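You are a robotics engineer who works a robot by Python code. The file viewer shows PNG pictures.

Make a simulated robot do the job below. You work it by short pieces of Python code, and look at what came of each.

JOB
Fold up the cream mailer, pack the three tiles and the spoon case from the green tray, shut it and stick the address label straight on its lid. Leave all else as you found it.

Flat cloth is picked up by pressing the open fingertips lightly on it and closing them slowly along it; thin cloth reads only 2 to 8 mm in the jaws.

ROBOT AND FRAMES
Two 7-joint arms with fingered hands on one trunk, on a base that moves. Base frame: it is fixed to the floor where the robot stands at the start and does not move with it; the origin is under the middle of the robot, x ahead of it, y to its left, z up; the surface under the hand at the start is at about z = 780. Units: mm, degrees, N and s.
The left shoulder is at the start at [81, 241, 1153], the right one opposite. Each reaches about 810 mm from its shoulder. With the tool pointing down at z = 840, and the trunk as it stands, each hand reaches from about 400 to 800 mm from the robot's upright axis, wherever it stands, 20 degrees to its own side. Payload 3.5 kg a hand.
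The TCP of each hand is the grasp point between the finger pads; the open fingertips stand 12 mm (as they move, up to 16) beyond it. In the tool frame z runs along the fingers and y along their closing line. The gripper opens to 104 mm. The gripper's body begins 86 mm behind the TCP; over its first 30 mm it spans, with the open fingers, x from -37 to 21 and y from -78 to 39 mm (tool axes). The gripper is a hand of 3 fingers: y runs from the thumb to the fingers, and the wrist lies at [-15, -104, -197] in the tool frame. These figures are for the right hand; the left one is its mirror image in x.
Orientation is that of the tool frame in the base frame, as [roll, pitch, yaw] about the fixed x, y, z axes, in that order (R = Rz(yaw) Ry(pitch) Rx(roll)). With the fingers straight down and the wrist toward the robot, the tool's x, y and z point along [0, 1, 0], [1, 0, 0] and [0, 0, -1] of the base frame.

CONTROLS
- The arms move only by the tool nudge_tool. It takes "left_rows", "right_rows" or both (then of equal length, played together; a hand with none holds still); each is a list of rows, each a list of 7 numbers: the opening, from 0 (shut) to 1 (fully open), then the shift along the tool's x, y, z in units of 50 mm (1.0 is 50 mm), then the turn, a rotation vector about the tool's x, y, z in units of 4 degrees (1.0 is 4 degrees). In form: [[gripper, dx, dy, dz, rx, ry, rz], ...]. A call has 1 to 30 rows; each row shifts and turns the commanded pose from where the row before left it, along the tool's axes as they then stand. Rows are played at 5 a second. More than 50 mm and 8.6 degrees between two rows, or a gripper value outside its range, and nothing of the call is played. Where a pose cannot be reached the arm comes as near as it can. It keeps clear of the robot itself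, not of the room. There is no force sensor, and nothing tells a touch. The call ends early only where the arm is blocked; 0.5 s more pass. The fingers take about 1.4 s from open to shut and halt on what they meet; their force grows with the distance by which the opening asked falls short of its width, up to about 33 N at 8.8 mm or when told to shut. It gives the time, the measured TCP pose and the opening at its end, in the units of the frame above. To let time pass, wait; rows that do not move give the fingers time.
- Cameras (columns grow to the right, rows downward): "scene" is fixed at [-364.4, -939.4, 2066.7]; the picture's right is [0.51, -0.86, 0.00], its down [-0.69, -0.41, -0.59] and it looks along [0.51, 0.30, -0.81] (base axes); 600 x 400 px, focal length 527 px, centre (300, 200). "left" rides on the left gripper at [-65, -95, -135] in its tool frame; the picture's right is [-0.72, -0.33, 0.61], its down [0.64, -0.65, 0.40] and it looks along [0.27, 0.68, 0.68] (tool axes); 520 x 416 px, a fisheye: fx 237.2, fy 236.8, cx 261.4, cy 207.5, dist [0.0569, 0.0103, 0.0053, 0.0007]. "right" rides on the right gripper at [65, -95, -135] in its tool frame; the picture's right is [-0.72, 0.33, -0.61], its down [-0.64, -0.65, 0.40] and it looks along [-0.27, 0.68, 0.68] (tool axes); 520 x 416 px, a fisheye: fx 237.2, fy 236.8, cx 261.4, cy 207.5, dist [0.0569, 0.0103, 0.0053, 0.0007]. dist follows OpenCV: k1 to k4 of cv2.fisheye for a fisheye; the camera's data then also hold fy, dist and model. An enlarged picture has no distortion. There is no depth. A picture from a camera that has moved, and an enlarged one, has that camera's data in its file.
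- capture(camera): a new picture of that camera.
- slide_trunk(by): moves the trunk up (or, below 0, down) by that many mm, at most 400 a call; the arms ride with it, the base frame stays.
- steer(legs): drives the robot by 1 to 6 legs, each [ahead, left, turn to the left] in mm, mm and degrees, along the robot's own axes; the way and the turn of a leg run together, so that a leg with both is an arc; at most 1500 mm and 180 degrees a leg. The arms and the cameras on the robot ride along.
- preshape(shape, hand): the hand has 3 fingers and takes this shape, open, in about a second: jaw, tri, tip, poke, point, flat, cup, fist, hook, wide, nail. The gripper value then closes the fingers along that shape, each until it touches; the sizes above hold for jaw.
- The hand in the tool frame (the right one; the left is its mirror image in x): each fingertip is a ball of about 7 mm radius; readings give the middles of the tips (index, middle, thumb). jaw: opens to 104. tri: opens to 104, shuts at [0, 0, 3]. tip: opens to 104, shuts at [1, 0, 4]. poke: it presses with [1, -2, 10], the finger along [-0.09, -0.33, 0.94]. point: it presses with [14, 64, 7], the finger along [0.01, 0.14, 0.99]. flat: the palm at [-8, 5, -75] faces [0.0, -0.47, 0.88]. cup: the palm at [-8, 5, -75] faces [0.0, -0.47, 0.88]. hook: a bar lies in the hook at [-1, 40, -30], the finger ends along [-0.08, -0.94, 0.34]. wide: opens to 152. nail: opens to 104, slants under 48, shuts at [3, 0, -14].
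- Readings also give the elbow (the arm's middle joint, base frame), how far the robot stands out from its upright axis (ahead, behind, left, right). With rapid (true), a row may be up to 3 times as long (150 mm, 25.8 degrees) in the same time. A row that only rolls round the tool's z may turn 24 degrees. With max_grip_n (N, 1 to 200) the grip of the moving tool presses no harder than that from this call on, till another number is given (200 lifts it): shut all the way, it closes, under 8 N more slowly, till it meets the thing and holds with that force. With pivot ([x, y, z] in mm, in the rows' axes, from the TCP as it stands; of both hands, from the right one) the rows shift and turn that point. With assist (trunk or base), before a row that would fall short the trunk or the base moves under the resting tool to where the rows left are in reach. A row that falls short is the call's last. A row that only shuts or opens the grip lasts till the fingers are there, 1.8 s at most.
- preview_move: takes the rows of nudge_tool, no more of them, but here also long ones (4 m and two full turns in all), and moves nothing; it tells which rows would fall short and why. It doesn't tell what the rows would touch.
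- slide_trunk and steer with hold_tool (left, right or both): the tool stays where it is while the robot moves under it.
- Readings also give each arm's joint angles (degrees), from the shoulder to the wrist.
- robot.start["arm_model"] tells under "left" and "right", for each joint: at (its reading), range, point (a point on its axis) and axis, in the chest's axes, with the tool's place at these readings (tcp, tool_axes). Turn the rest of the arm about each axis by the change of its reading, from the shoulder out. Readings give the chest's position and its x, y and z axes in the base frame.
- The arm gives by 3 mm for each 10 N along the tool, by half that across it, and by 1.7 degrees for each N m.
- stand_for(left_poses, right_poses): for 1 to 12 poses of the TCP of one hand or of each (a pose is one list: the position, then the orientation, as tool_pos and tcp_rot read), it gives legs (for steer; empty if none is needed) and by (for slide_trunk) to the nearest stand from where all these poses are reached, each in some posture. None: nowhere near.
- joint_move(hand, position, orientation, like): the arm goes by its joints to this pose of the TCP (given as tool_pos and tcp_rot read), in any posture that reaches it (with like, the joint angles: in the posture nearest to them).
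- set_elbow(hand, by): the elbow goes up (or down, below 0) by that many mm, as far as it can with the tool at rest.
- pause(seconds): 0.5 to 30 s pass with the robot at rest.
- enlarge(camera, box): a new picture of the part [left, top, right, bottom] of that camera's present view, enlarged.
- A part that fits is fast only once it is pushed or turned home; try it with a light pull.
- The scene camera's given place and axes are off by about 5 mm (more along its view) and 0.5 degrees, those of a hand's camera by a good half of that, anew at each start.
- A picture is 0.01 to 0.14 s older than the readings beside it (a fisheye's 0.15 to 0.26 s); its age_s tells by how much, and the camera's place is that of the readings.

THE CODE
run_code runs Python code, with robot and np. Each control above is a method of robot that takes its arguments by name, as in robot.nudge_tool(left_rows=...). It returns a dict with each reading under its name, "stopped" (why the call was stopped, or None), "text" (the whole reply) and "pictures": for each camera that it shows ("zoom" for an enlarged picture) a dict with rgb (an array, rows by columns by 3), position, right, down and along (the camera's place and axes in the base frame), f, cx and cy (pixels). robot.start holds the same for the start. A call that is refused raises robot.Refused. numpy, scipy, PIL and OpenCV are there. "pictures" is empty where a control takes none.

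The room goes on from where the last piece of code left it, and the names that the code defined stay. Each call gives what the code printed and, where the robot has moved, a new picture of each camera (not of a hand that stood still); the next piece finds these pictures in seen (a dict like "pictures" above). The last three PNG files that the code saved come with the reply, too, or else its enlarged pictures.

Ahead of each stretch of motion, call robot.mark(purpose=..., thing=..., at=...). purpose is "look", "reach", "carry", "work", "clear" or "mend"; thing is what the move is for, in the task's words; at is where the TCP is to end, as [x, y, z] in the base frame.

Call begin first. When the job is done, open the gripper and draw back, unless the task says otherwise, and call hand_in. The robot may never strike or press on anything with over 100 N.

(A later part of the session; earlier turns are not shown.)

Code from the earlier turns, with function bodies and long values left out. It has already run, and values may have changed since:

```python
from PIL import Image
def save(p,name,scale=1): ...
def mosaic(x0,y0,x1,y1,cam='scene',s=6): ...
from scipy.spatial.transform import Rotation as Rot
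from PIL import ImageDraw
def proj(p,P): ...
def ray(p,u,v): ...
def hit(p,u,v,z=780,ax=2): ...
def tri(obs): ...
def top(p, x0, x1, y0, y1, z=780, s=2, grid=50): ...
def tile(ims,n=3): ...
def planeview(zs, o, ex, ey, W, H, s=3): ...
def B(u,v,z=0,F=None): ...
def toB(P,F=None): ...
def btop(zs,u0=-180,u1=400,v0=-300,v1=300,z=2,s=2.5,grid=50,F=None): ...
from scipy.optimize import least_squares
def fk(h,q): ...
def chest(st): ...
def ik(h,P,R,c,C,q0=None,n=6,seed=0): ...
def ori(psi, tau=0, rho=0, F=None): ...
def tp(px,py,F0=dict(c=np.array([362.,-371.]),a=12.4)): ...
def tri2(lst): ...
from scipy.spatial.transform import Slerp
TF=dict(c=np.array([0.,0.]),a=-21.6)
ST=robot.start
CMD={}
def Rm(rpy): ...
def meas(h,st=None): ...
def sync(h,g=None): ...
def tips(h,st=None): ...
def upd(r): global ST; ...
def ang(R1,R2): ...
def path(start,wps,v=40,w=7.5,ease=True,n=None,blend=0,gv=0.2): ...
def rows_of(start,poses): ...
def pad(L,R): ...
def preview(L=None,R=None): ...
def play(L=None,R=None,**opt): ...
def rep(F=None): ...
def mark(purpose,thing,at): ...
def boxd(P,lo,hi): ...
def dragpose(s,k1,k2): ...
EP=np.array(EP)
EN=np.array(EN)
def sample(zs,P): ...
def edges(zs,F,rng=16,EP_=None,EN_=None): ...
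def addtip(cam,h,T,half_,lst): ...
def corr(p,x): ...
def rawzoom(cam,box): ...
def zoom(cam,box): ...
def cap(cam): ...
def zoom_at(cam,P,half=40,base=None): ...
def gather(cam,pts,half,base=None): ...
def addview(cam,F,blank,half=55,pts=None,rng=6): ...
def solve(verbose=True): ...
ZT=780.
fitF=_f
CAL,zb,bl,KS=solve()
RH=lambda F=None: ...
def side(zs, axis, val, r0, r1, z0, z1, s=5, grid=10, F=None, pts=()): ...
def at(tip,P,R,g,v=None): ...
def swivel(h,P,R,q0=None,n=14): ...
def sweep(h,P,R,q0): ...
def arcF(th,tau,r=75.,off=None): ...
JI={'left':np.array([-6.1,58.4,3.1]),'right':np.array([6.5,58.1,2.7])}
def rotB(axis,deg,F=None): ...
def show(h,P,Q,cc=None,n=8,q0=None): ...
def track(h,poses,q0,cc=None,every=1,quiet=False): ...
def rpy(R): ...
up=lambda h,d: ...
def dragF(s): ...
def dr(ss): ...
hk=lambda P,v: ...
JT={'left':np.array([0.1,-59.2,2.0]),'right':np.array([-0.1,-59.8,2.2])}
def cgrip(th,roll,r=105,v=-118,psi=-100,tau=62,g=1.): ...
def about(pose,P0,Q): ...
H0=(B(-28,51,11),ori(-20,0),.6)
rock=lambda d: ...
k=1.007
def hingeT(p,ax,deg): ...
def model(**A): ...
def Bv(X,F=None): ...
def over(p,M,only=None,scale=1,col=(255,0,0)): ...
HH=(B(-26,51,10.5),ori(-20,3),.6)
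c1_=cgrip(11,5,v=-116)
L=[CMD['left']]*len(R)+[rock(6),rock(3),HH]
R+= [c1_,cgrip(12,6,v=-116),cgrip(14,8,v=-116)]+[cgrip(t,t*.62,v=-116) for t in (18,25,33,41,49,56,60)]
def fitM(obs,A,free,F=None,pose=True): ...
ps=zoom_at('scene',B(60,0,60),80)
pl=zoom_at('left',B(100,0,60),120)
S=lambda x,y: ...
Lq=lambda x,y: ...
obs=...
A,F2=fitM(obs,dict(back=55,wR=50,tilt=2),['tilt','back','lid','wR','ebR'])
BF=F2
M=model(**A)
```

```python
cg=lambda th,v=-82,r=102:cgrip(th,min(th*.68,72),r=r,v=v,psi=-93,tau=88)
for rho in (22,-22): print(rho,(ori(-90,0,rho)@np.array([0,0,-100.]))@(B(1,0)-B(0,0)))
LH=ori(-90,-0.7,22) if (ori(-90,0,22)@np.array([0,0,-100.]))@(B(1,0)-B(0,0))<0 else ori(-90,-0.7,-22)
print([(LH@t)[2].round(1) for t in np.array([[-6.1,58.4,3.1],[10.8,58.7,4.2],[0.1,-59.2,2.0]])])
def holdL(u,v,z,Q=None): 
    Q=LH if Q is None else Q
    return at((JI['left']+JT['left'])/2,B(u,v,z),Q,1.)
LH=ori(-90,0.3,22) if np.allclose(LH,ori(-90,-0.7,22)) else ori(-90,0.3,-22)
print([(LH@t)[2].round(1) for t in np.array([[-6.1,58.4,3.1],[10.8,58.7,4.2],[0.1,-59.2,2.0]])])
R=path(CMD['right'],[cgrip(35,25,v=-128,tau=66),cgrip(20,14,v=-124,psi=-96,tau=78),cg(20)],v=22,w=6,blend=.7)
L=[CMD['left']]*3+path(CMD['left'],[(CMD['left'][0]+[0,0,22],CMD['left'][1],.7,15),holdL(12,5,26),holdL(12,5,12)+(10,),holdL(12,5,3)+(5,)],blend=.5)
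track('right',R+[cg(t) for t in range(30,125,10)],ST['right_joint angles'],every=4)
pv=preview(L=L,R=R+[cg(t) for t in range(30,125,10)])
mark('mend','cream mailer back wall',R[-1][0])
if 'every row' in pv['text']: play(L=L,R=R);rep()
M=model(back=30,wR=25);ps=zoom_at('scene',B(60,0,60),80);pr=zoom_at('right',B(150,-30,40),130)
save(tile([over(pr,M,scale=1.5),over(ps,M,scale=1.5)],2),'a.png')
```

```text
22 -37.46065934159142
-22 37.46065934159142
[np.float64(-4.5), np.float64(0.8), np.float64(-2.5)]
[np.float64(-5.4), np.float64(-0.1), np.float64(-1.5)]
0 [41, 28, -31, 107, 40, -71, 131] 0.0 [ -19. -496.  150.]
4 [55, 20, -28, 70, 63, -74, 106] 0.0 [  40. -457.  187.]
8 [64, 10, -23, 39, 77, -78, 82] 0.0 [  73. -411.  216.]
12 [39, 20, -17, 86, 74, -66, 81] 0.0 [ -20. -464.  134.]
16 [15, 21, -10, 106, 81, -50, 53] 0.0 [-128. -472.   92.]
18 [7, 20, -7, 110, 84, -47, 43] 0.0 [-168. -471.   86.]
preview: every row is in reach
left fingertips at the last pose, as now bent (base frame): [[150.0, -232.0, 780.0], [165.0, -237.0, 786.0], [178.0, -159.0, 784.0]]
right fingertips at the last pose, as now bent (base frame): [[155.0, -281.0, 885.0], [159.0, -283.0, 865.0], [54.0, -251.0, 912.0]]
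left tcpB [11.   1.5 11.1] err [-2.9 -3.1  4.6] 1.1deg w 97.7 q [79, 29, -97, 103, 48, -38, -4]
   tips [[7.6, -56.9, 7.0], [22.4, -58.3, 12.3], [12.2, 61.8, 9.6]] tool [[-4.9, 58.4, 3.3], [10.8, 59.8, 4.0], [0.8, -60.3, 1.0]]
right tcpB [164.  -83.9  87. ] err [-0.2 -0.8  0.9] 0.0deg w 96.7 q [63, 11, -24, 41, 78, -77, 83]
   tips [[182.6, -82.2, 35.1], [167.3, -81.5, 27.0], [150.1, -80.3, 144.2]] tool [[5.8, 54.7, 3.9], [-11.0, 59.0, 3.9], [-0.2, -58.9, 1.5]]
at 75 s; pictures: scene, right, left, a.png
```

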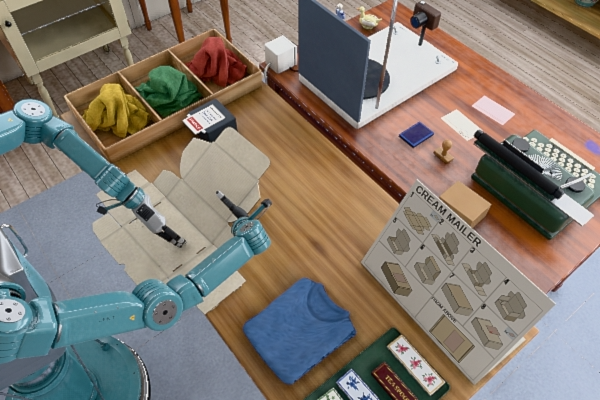

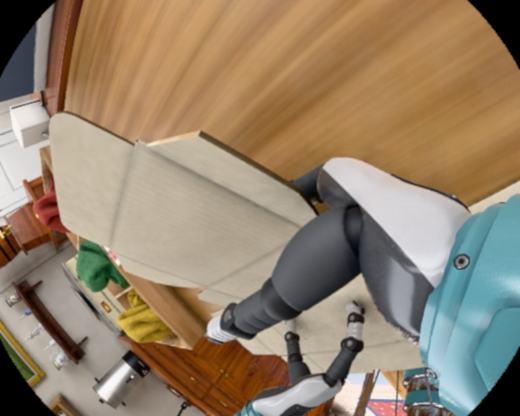

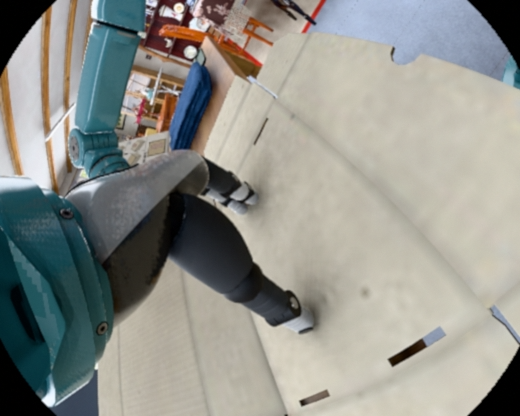

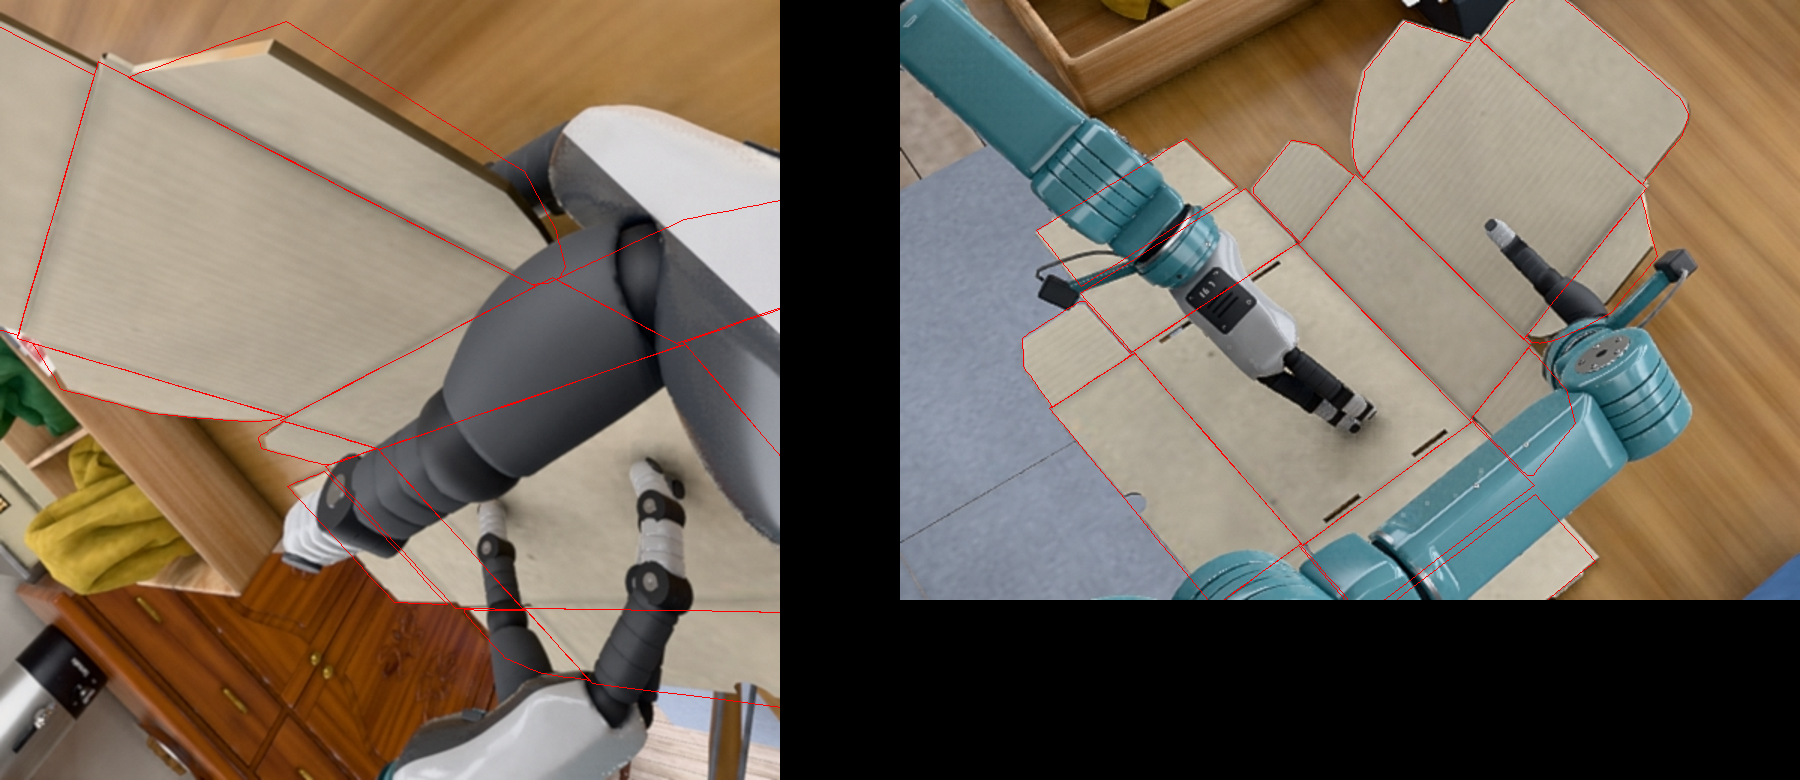

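```python
R=[cg(t) for t in (24,31,39,48,57,66,75,84,92,100,107,112,116,118)]
L=[holdL(12,5,1)]
mark('work','cream mailer back wall',R[-1][0]);play(L=L,R=R);rep()
M=model(back=118,wR=33);ps=zoom_at('scene',B(20,0,100),90);pr=zoom_at('right',B(20,-30,100),150)
save(tile([over(pr,M,scale=1.5),over(ps,M,scale=1.5)],2),'a.png')
```

```text
left tcpB [10.4  0.4 12.2] err [-3.5 -4.2  7.7] 1.3deg w 94.3 q [79, 29, -97, 103, 48, -38, -4]
   tips [[3.9, -57.8, 7.3], [21.5, -59.4, 13.5], [11.0, 59.2, 10.5]] tool [[-7.9, 58.2, 3.1], [10.8, 59.8, 4.0], [0.0, -58.8, 0.8]]
right tcpB [-17.5 -84.5 117. ] err [ 1.4 -1.5  1.7] 0.6deg w 97.3 q [8, 24, -10, 110, 87, -44, 44]
   tips [[40.5, -84.6, 106.1], [37.1, -83.1, 88.5], [-73.6, -80.7, 134.6]] tool [[7.0, 58.6, 2.6], [-10.9, 60.6, 3.2], [-0.2, -58.9, 1.5]]
at 78 s; pictures: scene, right, a.png
```

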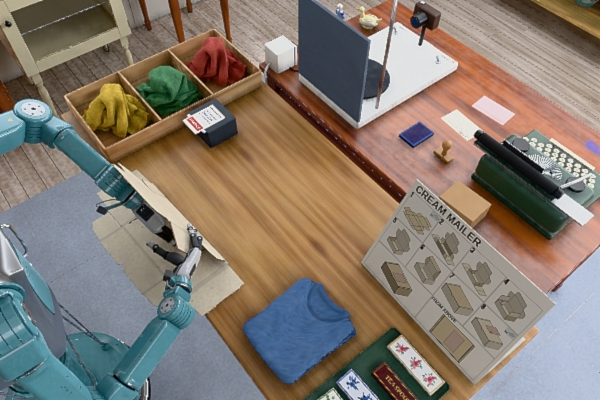

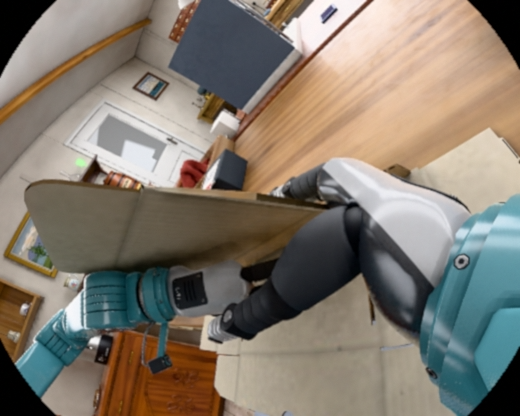

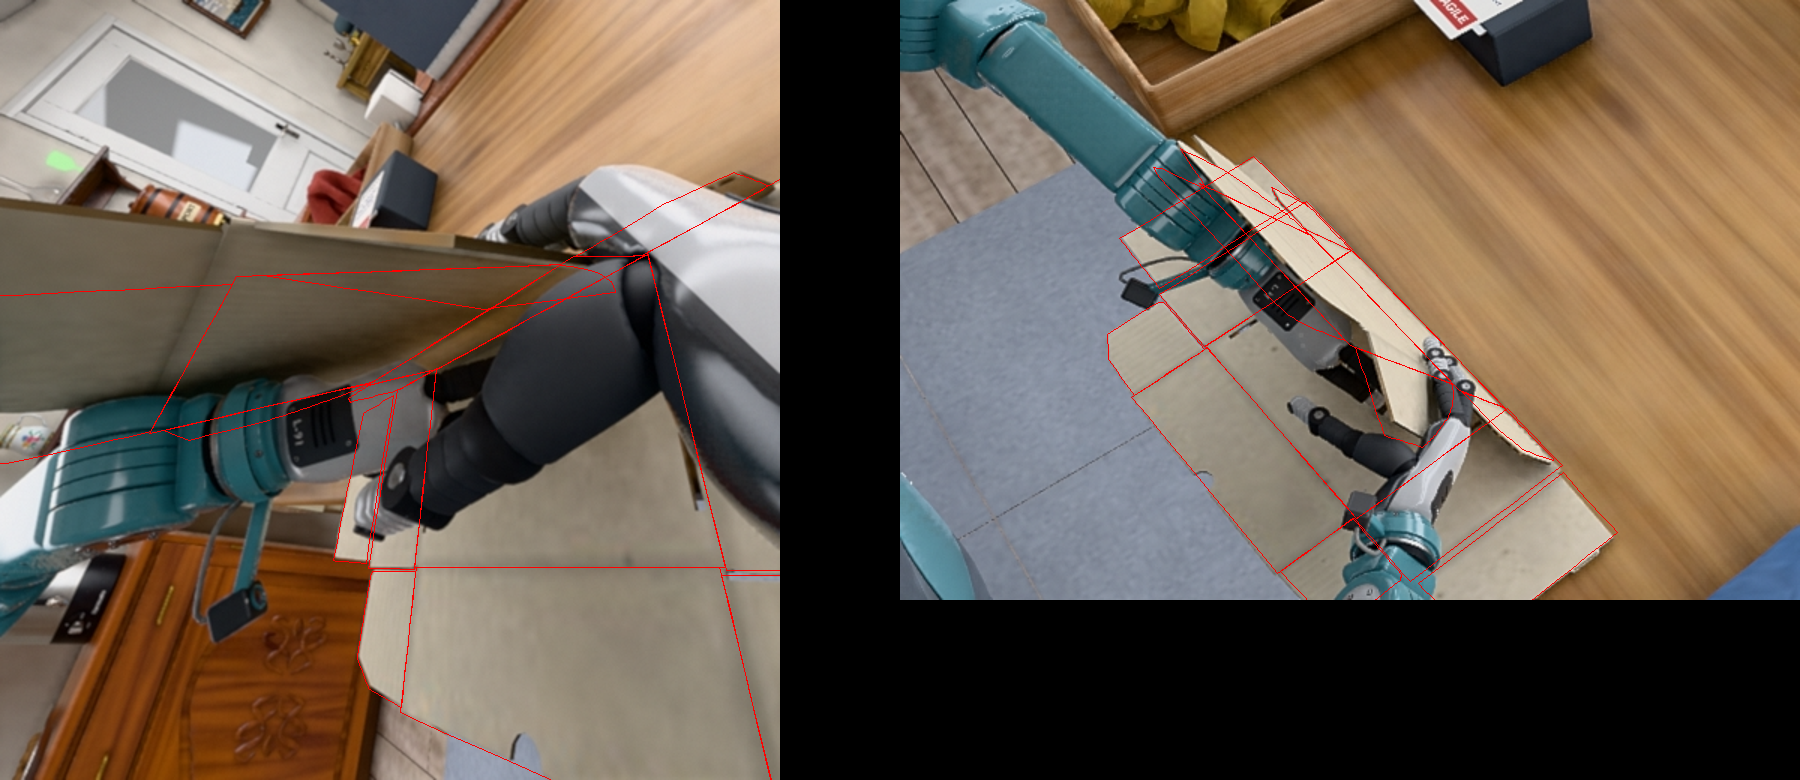

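```python
R=[cg(t) for t in (115,108,99,90,81,73,68)]
play(R=R);rep()
M=model(back=90,wR=33);ps=zoom_at('scene',B(60,0,100),90);pr=zoom_at('right',B(60,-30,100),150);pl=zoom_at('left',B(70,0,40),130)
save(tile([over(pr,M,scale=1.2),over(ps,M,scale=1.5),over(pl,M,scale=1.2)],2),'a.png')
```

```text
left tcpB [10.4 -1.  12.3] err [-3.4 -5.6  7.8] 1.6deg w 92.6 q [79, 29, -97, 102, 48, -37, -5]
   tips [[6.9, -56.1, 7.9], [21.3, -60.9, 13.9], [10.6, 57.9, 9.4]] tool [[-4.8, 55.0, 4.0], [10.8, 59.8, 4.0], [-0.9, -59.0, 1.4]]
right tcpB [ 80.3 -84.5 136.2] err [-1.6 -1.5  1.2] 0.2deg w 94.6 q [35, 24, -19, 93, 77, -60, 79]
   tips [[127.5, -83.0, 100.6], [115.5, -81.8, 86.8], [37.7, -81.1, 176.8]] tool [[6.7, 58.6, 3.8], [-11.6, 59.4, 4.0], [-0.2, -58.9, 1.5]]
at 83 s; pictures: scene, right, a.png
```

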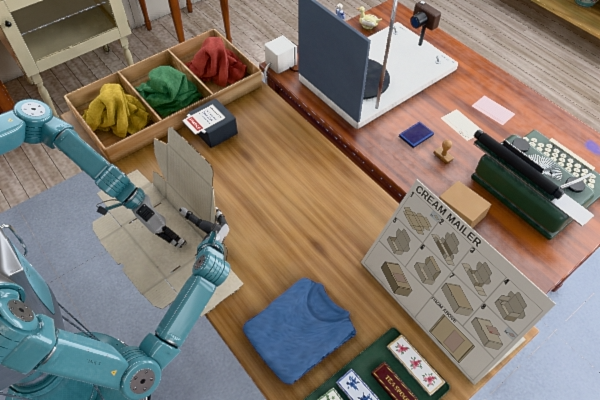

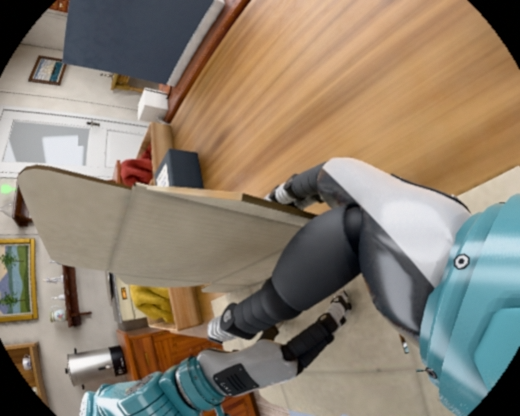

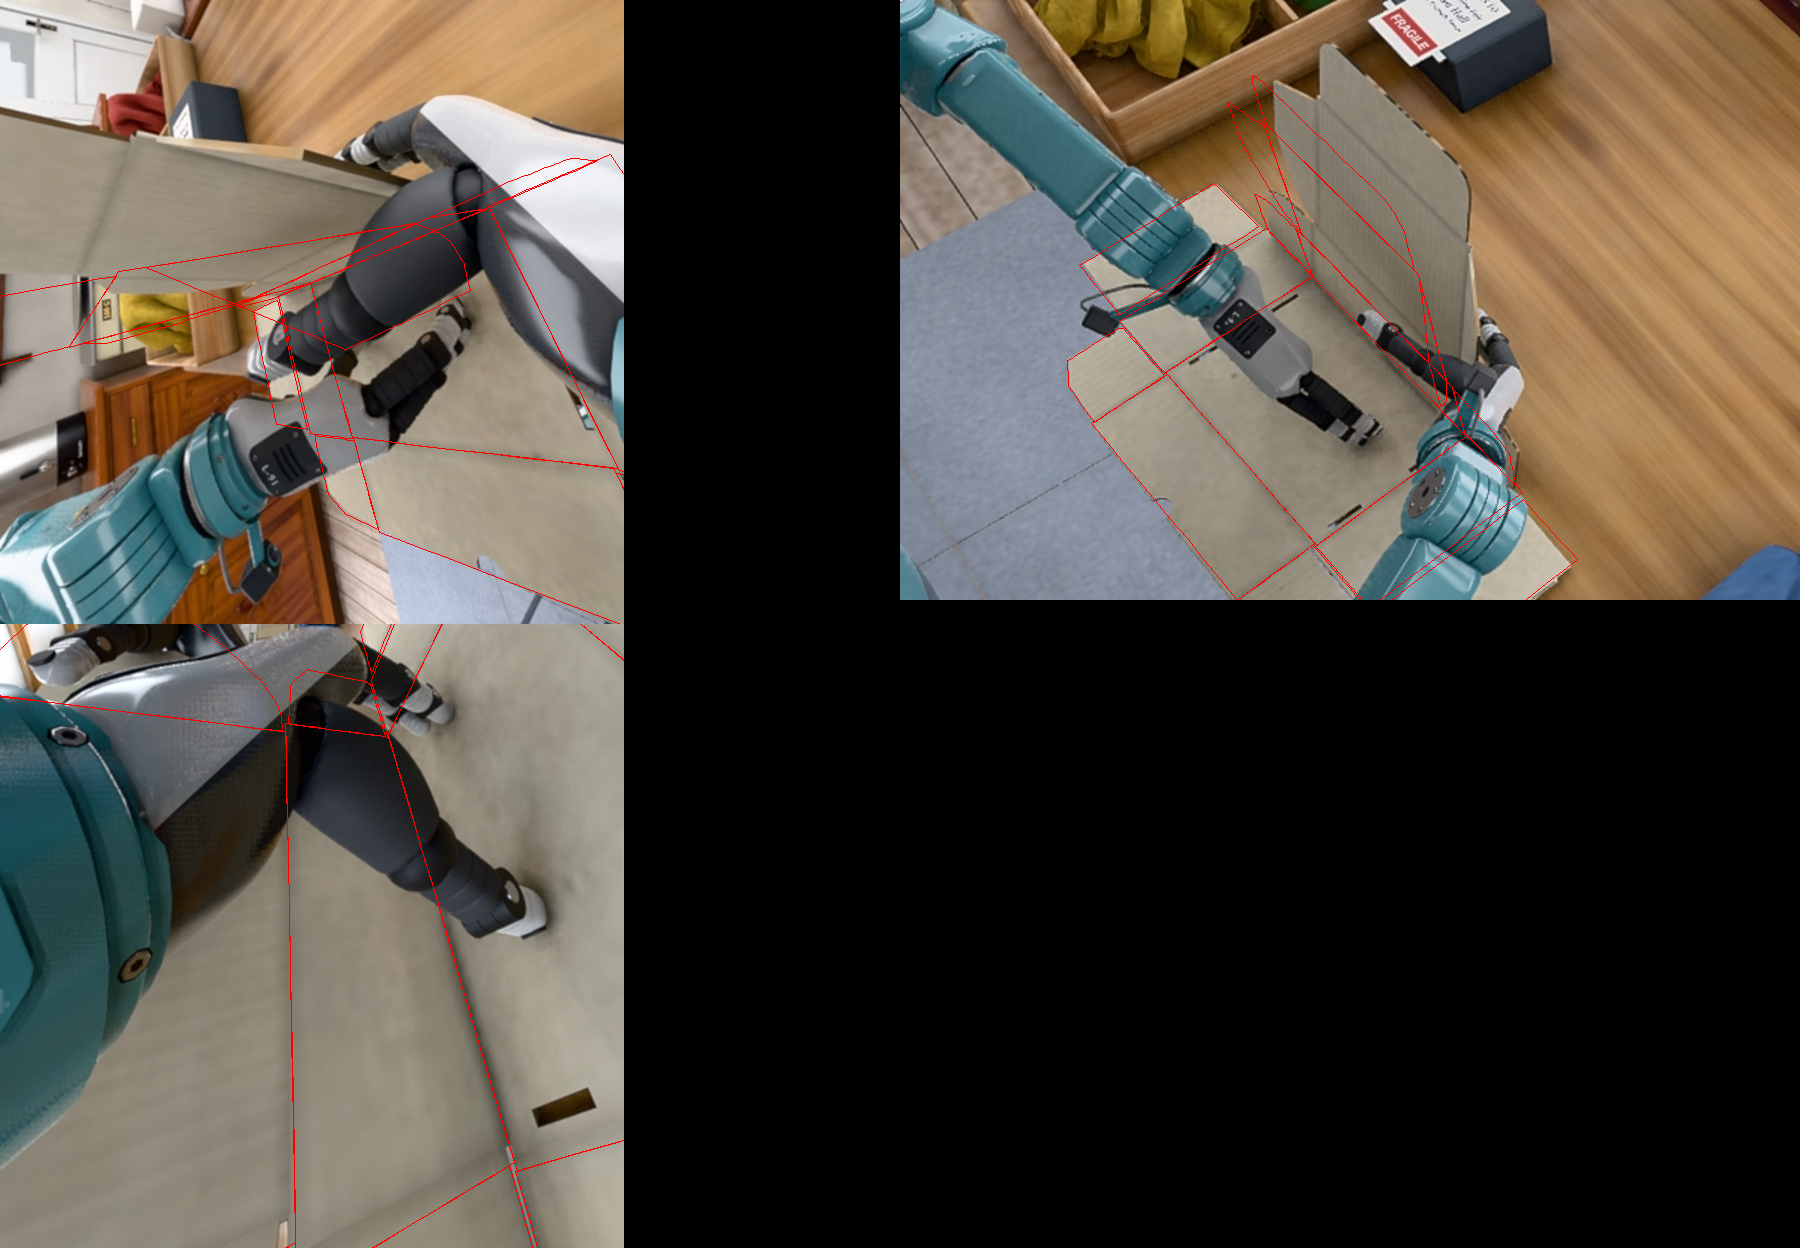

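```python
obs=[(ps,'iL',2,S(1214,184)),(ps,'iR',2,S(1575,560)),(ps,'efL',3,S(1068,386)),(ps,'efL',2,S(1069,360)),(ps,'lid',1,S(1471,242)),(ps,'wL',6,S(1274,84)),(ps,'lid',2,S(1318,95)),(ps,'ebL',3,S(1270,191)),(ps,'lid',3,S(1313,222)),(ps,'floor',2,S(1312,275)),
(pr,'lid',1,np.array([131,138])/1.2),(pr,'wR',6,np.array([302,159])/1.2),(pl,'lid',3,np.array([287,1219-624])/1.2)]
A,F2=fitM(obs,dict(back=75,wR=33),['back','lid','wR'])
M=model(**A);BFk=BF;BF=F2
ps2=zoom_at('scene',B(100,-90,80),35)
save(tile([over(ps,M,scale=1.5),over(ps2,M,scale=1.5)],2),'a.png');BF=BFk
```

```text
pose [-2.4 -2.9] -0.2 {'back': 75.3, 'wR': 32.3, 'lid': 2.4} res [ 1.7  3.5 19.7 50.3  4.   2.1  2.5  1.7  7.3  4.4  3.   2.4  2.2]
at 85 s; pictures: a.png
```

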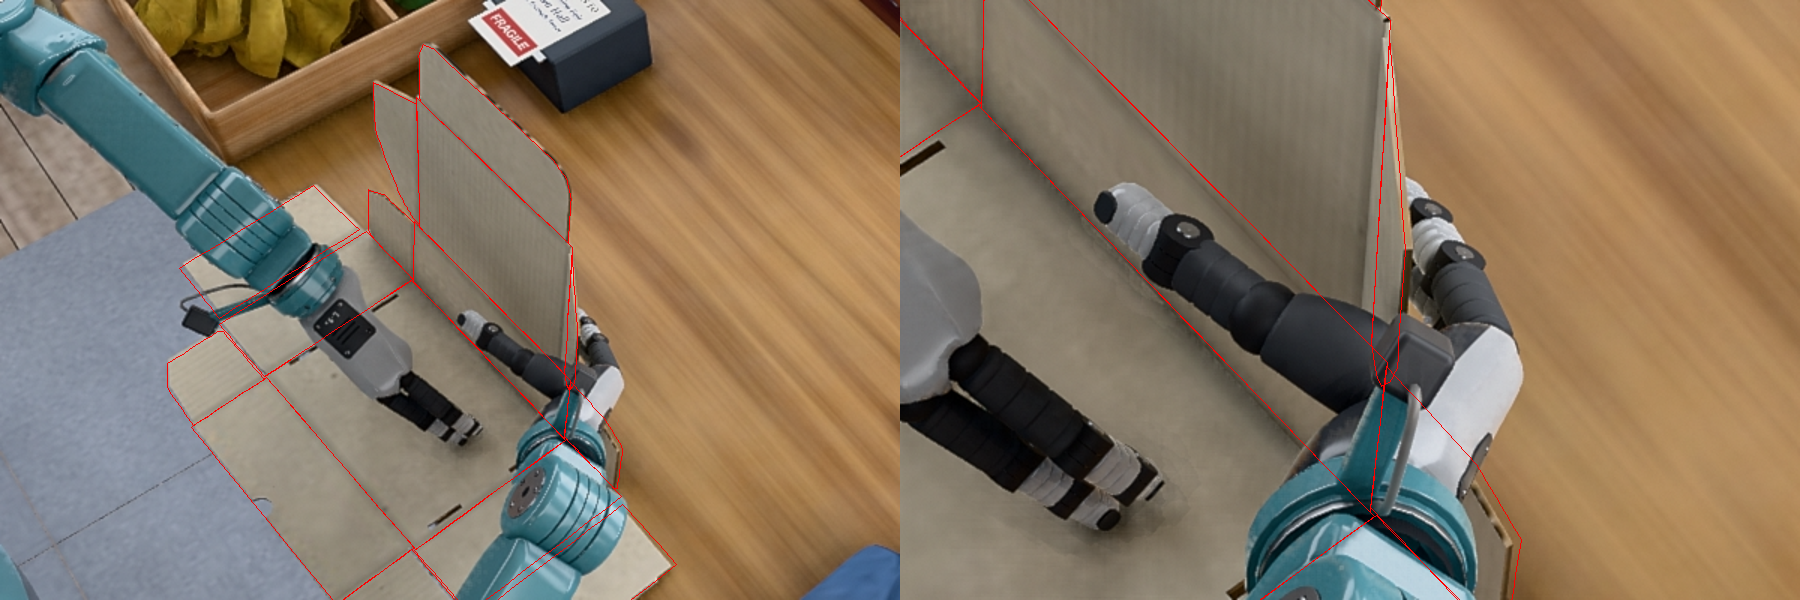

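```python
BF=dict(c=B(-1,-1)[:2],a=BF['a'])
cg=lambda th,v=-82,r=100:cgrip(th,th*.69,r=r,v=v,psi=-93,tau=88)
LH2=ori(-90,0.8,34)
L=path(CMD['left'],[holdL(10,4,17)+(10,),holdL(-10,5,16,LH2),holdL(-10,5,1.5,LH2)+(6,)],blend=.4)
n=len(L)
R=[CMD['right']]*(n-2)+[cg(t) for t in (70,74,82,92,102,111,119,126,131,135,137)]
pv=preview(L=L,R=R)
mark('work','cream mailer back wall',R[-1][0])
if 'every row' in pv['text']: play(L=L,R=R);rep()
M=model(back=138,lid=-18,wR=33);ps=zoom_at('scene',B(20,0,100),90);pr=zoom_at('right',B(20,-30,100),150)
save(tile([over(pr,M,scale=1.2),over(ps,M,scale=1.5)],2),'a.png')
```

```text
preview: every row is in reach
left fingertips at the last pose, as now bent (base frame): [[124.0, -243.0, 778.0], [136.0, -251.0, 787.0], [158.0, -136.0, 784.0]]
right fingertips at the last pose, as now bent (base frame): [[135.0, -279.0, 864.0], [138.0, -278.0, 847.0], [25.0, -243.0, 849.0]]
left tcpB [-11.    2.1  16.8] err [-2.  -2.5 11.5] 2.3deg w 95.4 q [70, 31, -94, 114, 19, -46, 7]
   tips [[-13.0, -48.1, 11.4], [0.7, -57.5, 21.3], [-10.8, 60.6, 13.9]] tool [[-5.8, 50.0, 4.2], [10.8, 59.8, 4.0], [-0.2, -58.6, 1.4]]
right tcpB [-48.3 -84.1  74.9] err [ 1.1 -1.   2.1] 1.0deg w 94.7 q [2, 12, -2, 97, 110, -52, -9]
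   tips [[11.6, -85.3, 87.3], [14.8, -83.6, 70.8], [-106.8, -80.3, 69.3]] tool [[6.7, 60.8, 1.6], [-10.1, 62.4, 2.5], [-0.2, -58.9, 1.5]]
at 91 s; pictures: scene, right, left, a.png
```

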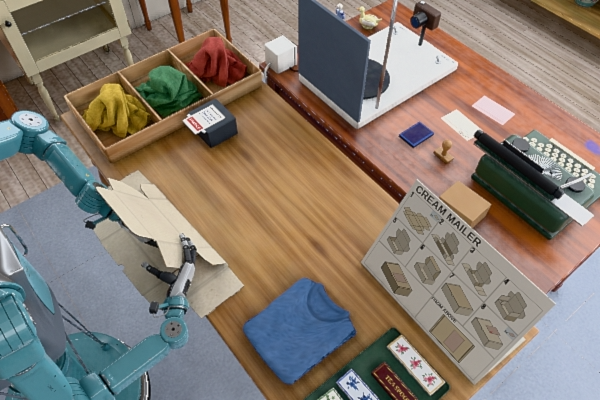

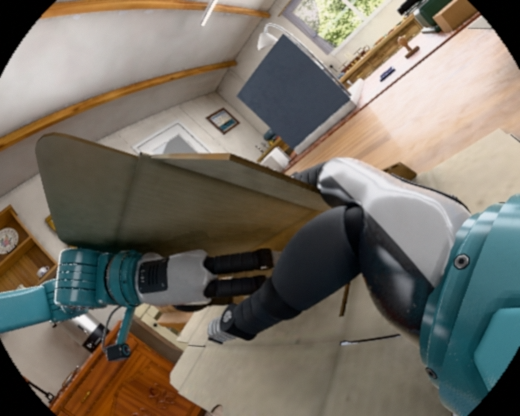

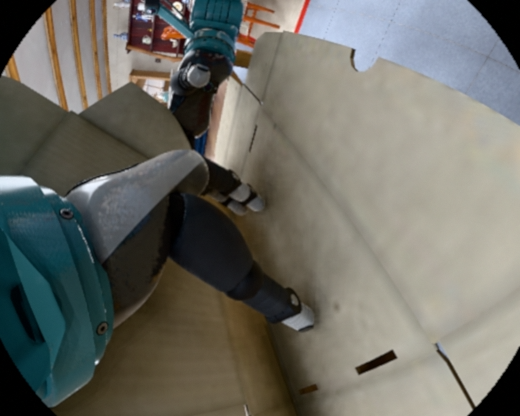

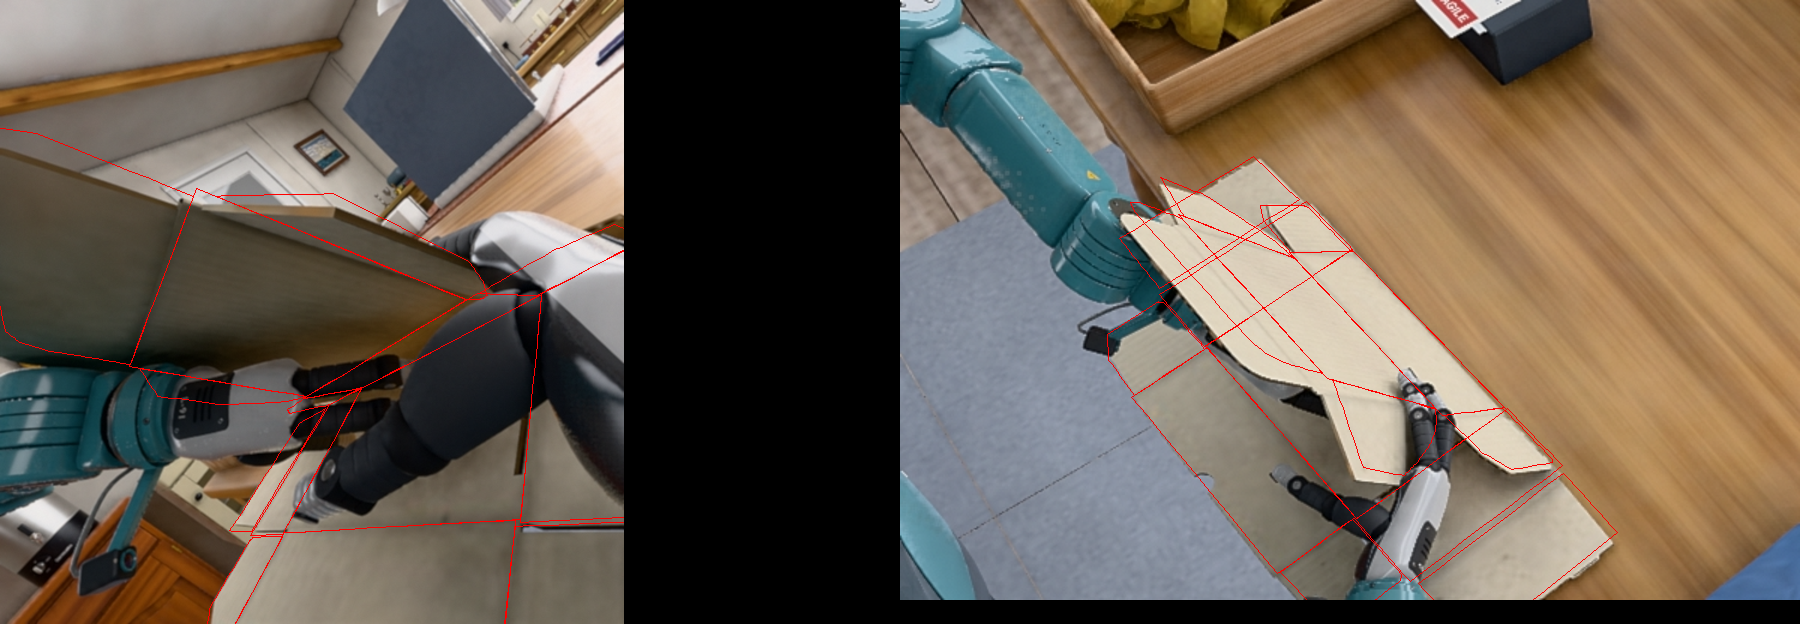

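```python
R=[cg(t) for t in (140,143,144,144,140,132,122,112,102,92,85)]+[cg(81,v=-90),cg(79,v=-115),cg(79,v=-150),cg(79,v=-185),cg(79,v=-205)]
L=[CMD['left']]*7+[holdL(-10,5,5,LH2)]
play(L=L,R=R);rep()
M=model(back=88,lid=-3,wR=33);ps=zoom_at('scene',B(60,0,100),90);pr=zoom_at('right',B(60,-30,100),150)
save(tile([over(pr,M,scale=1.2),over(ps,M,scale=1.5)],2),'a.png')
```

```text
left tcpB [-13.2   1.1  17.3] err [-4.3 -3.4  8.5] 1.7deg w 96.4 q [70, 31, -95, 114, 20, -47, 6]
   tips [[-15.6, -49.0, 11.4], [-2.0, -58.6, 21.1], [-12.5, 59.7, 15.0]] tool [[-5.8, 50.0, 4.2], [10.8, 59.8, 4.0], [-0.2, -58.6, 1.4]]
right tcpB [  57.1 -207.2  134. ] err [-0.4 -1.1  0.3] 0.3deg w 94.1 q [28, 37, -10, 88, 100, -60, 56]
   tips [[107.3, -206.1, 105.0], [98.5, -204.9, 91.0], [9.3, -203.9, 168.2]] tool [[5.6, 57.6, 3.1], [-11.0, 58.6, 3.4], [-0.2, -58.9, 1.5]]
at 96 s; pictures: scene, right, a.png
```

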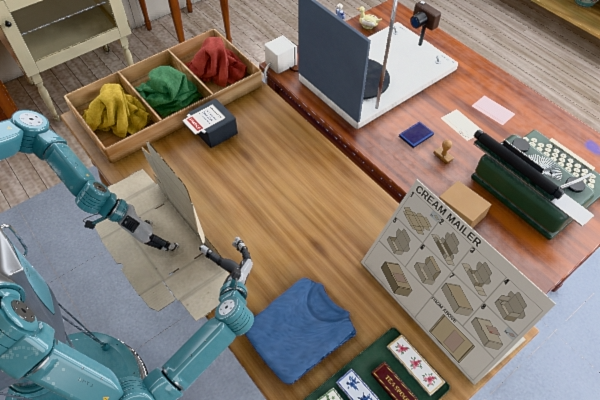

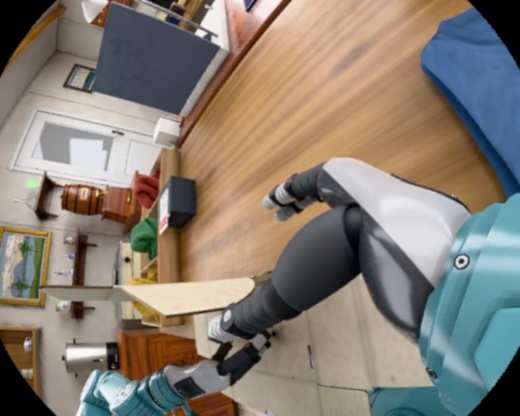

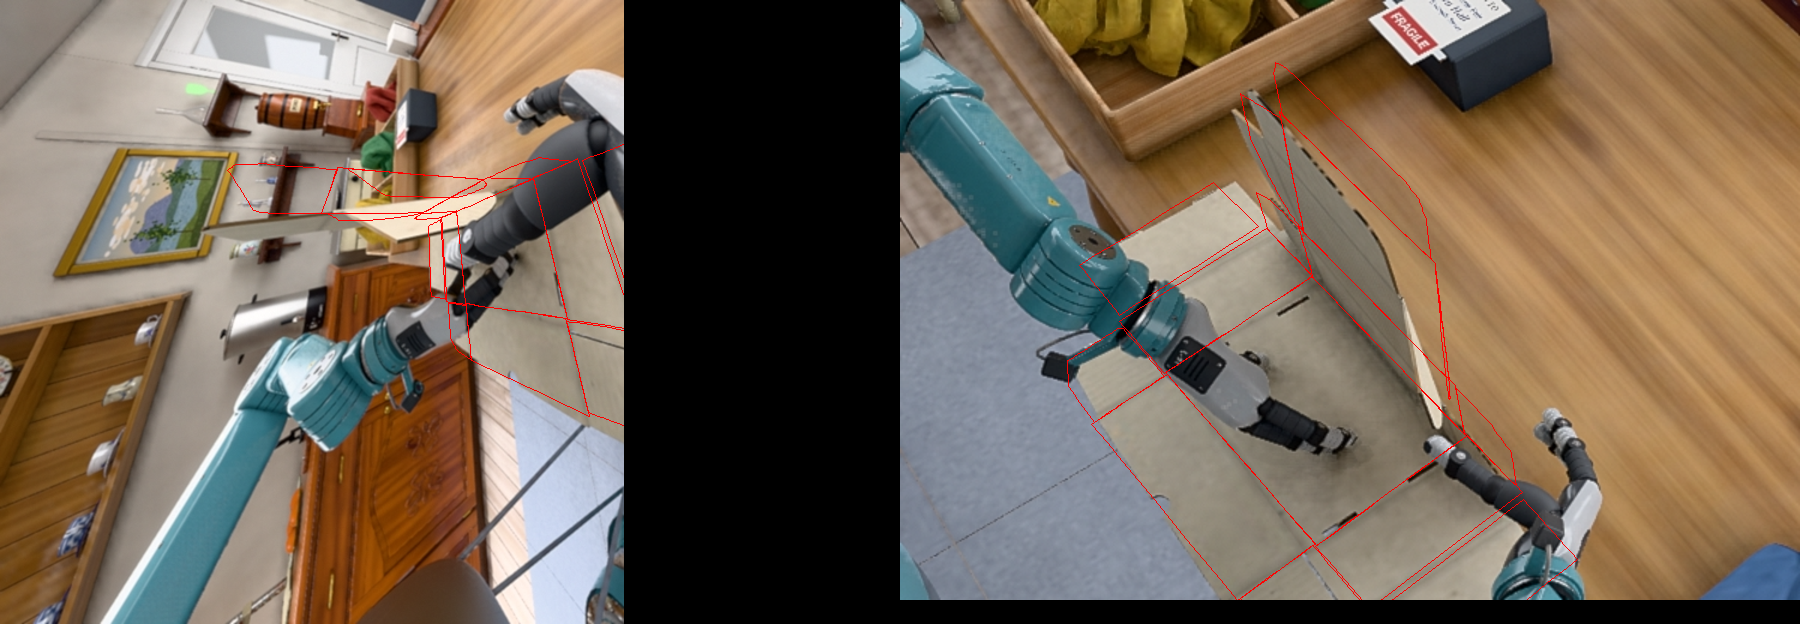

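```python
def bigscene(P,w=130,h=100,s=6):
    u,v=proj(cap('scene'),P);x0=int(np.clip(u-w/2,0,600-w));y0=int(np.clip(v-h/2,0,400-h))
    return corr(mosaic(x0,y0,x0+w,y0+h,s=s),CAL[0])
ps=bigscene(B(0,0,40),190,195,5)
EPs=EP[(np.abs(EP[:,0])<78)|(EP[:,0]<0)];ENs=EN[(np.abs(EP[:,0])<78)|(EP[:,0]<0)]
F2,_,ok,e=fitF([ps],dict(c=B(-6,0)[:2],a=BF['a']-5),12,EPs,ENs,1.007);print(toB(np.r_[F2['c'],ZT],TF),F2['a']-TF['a'],ok.sum(),e)
BF=F2
save(over(ps,model(back=90,lid=3,wR=33)),'a.png')
```

```text
scale 1.0032 [ 211.83313919 -133.1619673     0.        ] 0.7258411475341155 50 0.1768331024629231
at 99 s; pictures: a.png
```

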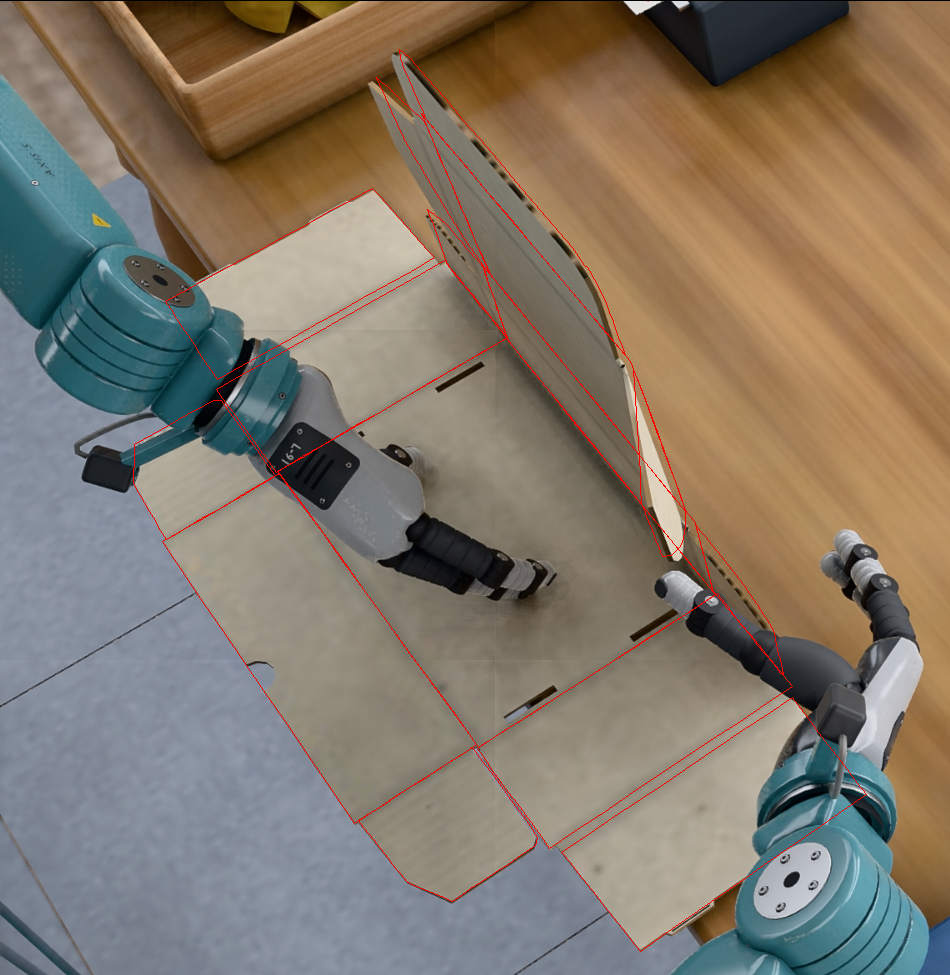

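```python
def jt(h,g):  # thumb tip in the tool frame, jaw
    return np.array([0,-(8+51.5*g),3.2-1.2*g*g])
def jf(h,g): return np.array([-2.5 if h=='right' else 2.5,7.5+51*g,3.8])
def fw(th,r=62,v=-32,g=.35):
    t=np.radians(th);s=np.clip(th/140,0,1)
    return at(jt('right',g),B(-77-r*np.cos(t)-9.5*np.sin(t),v,2+r*np.sin(t)-9.5*np.cos(t)),ori(48-23*s,-35-37*s),g)
LU=ori(-90,-0.7,3)
L=path(CMD['left'],[holdL(-10,3,24,LH2)+(12,),holdL(12,2,17,LU),holdL(12,2,2,LU)+(6,)],blend=.4)
f0=fw(-6)
pre=(f0[0]+B(-32,-12,4)-B(0,0,0),f0[1],.35)
R=path(CMD['right'],[(B(-70,-190,110),Slerp([0,1],Rot.from_matrix([CMD['right'][1],f0[1]]))(.5).as_matrix(),.6),(pre[0]+[0,0,45],f0[1],.35),pre+(20,),f0+(14,)],blend=.8)
arc=[fw(t) for t in (0,8,18,30,42,54,66,78,90,101,111,120,128,135,140,143)]
track('right',R+arc,ST['right_joint angles'],every=4)
pv=preview(L=L,R=R+arc)
mark('reach','cream mailer front wall',f0[0])
if 'every row' in pv['text']: play(L=L,R=R);rep()
M=model(back=91,lid=3,wR=33)
save(tile([over(zoom_at('right',B(-130,-30,0),90),M,scale=1.2),over(zoom_at('scene',B(-50,0,0),70),M,scale=1.5)],2),'a.png')
```

```text
0 [27, 38, -10, 90, 99, -59, 53] 0.0 [ -85. -550.  149.]
4 [12, 42, -3, 107, 95, -54, 33] 0.0 [-146. -571.  148.]
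8 [-6, 43, 6, 125, 88, -48, 11] 0.0 [-215. -576.  152.]
12 [-13, 34, -7, 138, 58, -41, -3] 0.0 [-251. -537.  128.]
16 [-18, 25, -25, 138, 30, -33, -23] 0.0 [-290. -487.  113.]
20 [-12, 24, -29, 128, 33, -27, -25] 0.0 [-263. -481.  101.]
24 [-14, 22, -27, 131, 31, -24, -25] 0.0 [-276. -473.  102.]
28 [-16, 19, -27, 131, 30, -10, -26] 0.0 [-287. -457.  100.]
32 [-11, 17, -29, 120, 30, 8, -27] 0.0 [-261. -443.   88.]
36 [-5, 15, -33, 108, 28, 24, -25] 0.0 [-236. -432.   80.]
37 [-5, 15, -33, 107, 28, 24, -25] 0.0 [-233. -432.   79.]
preview: every row is in reach
left fingertips at the last pose, as now bent (base frame): [[137.0, -251.0, 780.0], [149.0, -265.0, 782.0], [181.0, -151.0, 782.0]]
right fingertips at the last pose, as now bent (base frame): [[130.0, -213.0, 907.0], [133.0, -229.0, 908.0], [93.0, -221.0, 797.0]]
left tcpB [13.1 -0.3 11.9] err [-1.7 -1.9  7.2] 0.5deg w 92.4 q [82, 23, -96, 85, 95, -42, -37]
   tips [[7.6, -59.3, 11.3], [25.1, -61.7, 10.8], [13.0, 58.9, 9.3]] tool [[-5.6, 59.0, 1.5], [11.8, 61.4, 3.0], [-0.2, -59.2, 1.4]]
right tcpB [-127.1  -17.1    2.8] err [-2.5  0.3 -0.7] 0.2deg w 37.9 q [-10, 25, -30, 127, 31, -26, -22]
   tips [[-116.4, 3.7, 14.2], [-103.5, -7.4, 14.3], [-143.5, -32.7, -15.6]] tool [[5.9, 25.1, 3.7], [-11.1, 25.4, 3.7], [1.8, -29.0, 2.1]]
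at 106 s; pictures: scene, right, left, a.png
```

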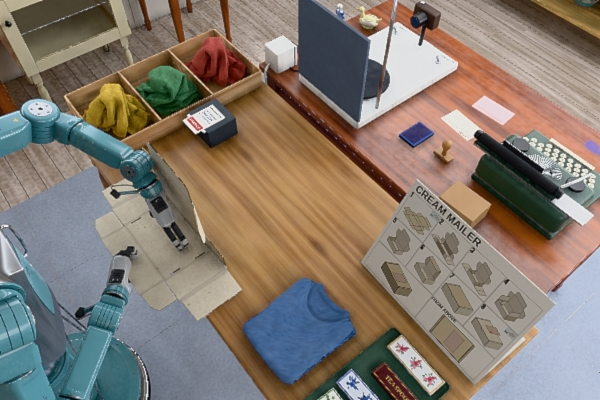

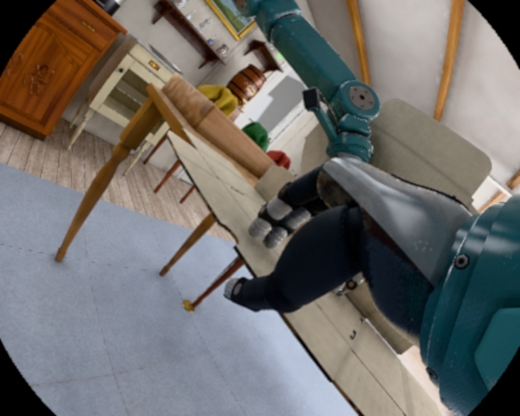

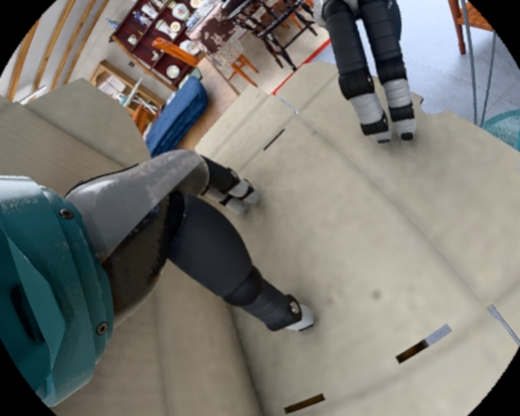

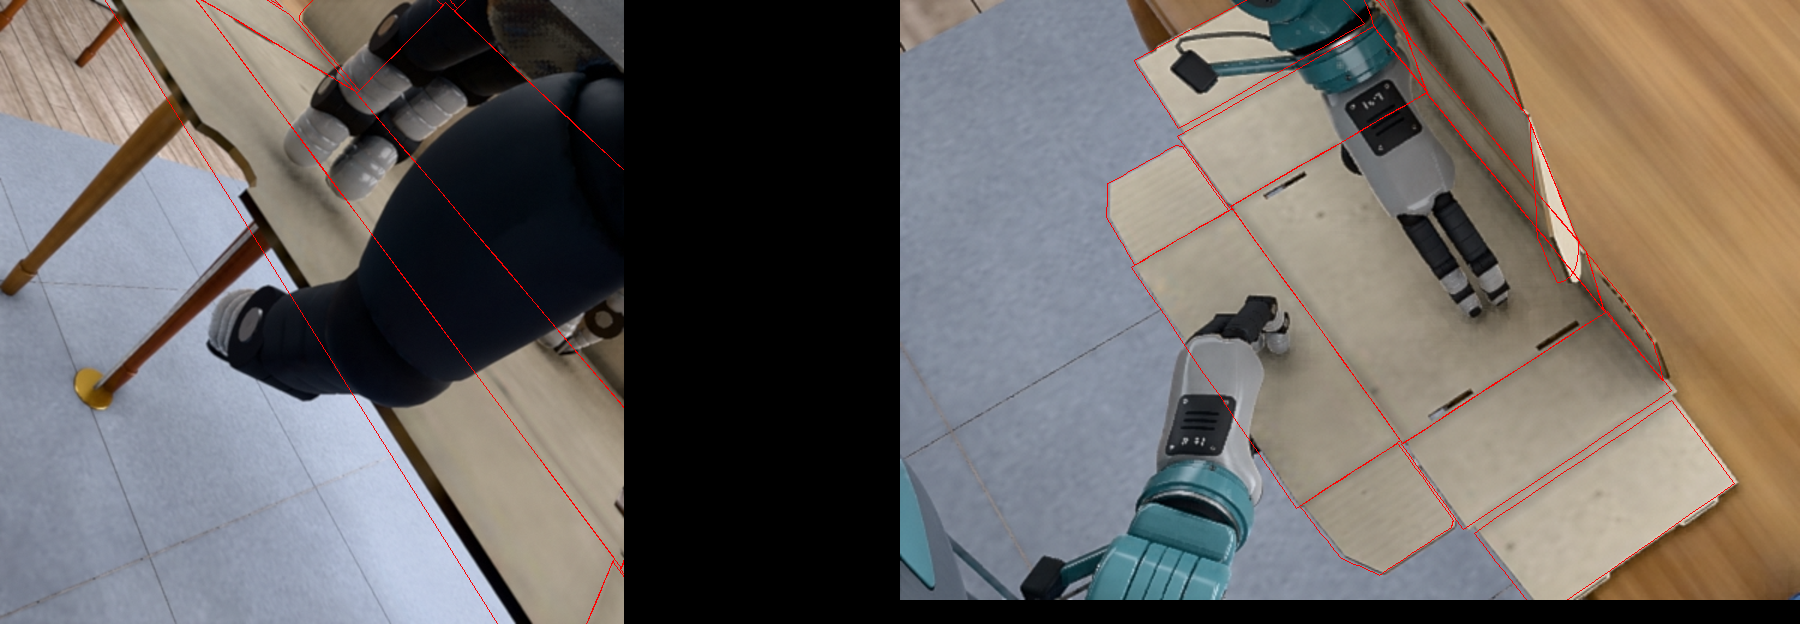

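```python
def fw(th,r=61,v=-32,g=.35):
    t=np.radians(th);s=np.clip(th/140,0,1)
    return at(np.array([1,-29,2.1]),B(-77-r*np.cos(t)-9.5*np.sin(t),v,2+r*np.sin(t)-9.5*np.cos(t)),ori(48-23*s,-35-37*s),g)
R=[fw(t) for t in (-1,6,16,28,40,52,64,76,88,99,109,118,126,133,138,141)]
L=[holdL(12,2,0.5,LU)]
mark('work','cream mailer front wall',R[-1][0]);play(L=L,R=R);rep()
M=model(back=91,lid=3,wR=33,front=138)
ps=zoom_at('scene',B(-30,0,20),70);pl=zoom_at('left',B(-40,0,30),120)
save(tile([over(pl,M,scale=1.2),over(ps,M,scale=1.5)],2),'a.png')
```

```text
left tcpB [14.  -2.8 11.5] err [-0.9 -4.4  8.3] 0.9deg w 91.7 q [83, 22, -97, 84, 96, -40, -37]
   tips [[8.7, -61.9, 11.2], [25.3, -61.5, 9.6], [13.7, 56.1, 9.6]] tool [[-5.6, 59.0, 1.5], [10.9, 58.7, 4.1], [-0.1, -58.9, 0.4]]
right tcpB [-29.7 -31.8  78.5] err [-0.8 -1.8  2.5] 0.4deg w 35.2 q [-5, 15, -33, 108, 28, 24, -25]
   tips [[-22.0, -21.8, 101.3], [-14.8, -37.2, 101.6], [-33.9, -32.4, 54.4]] tool [[5.9, 25.1, 3.7], [-11.1, 25.4, 3.7], [1.1, -24.2, 3.4]]
at 110 s; pictures: scene, right, a.png
```

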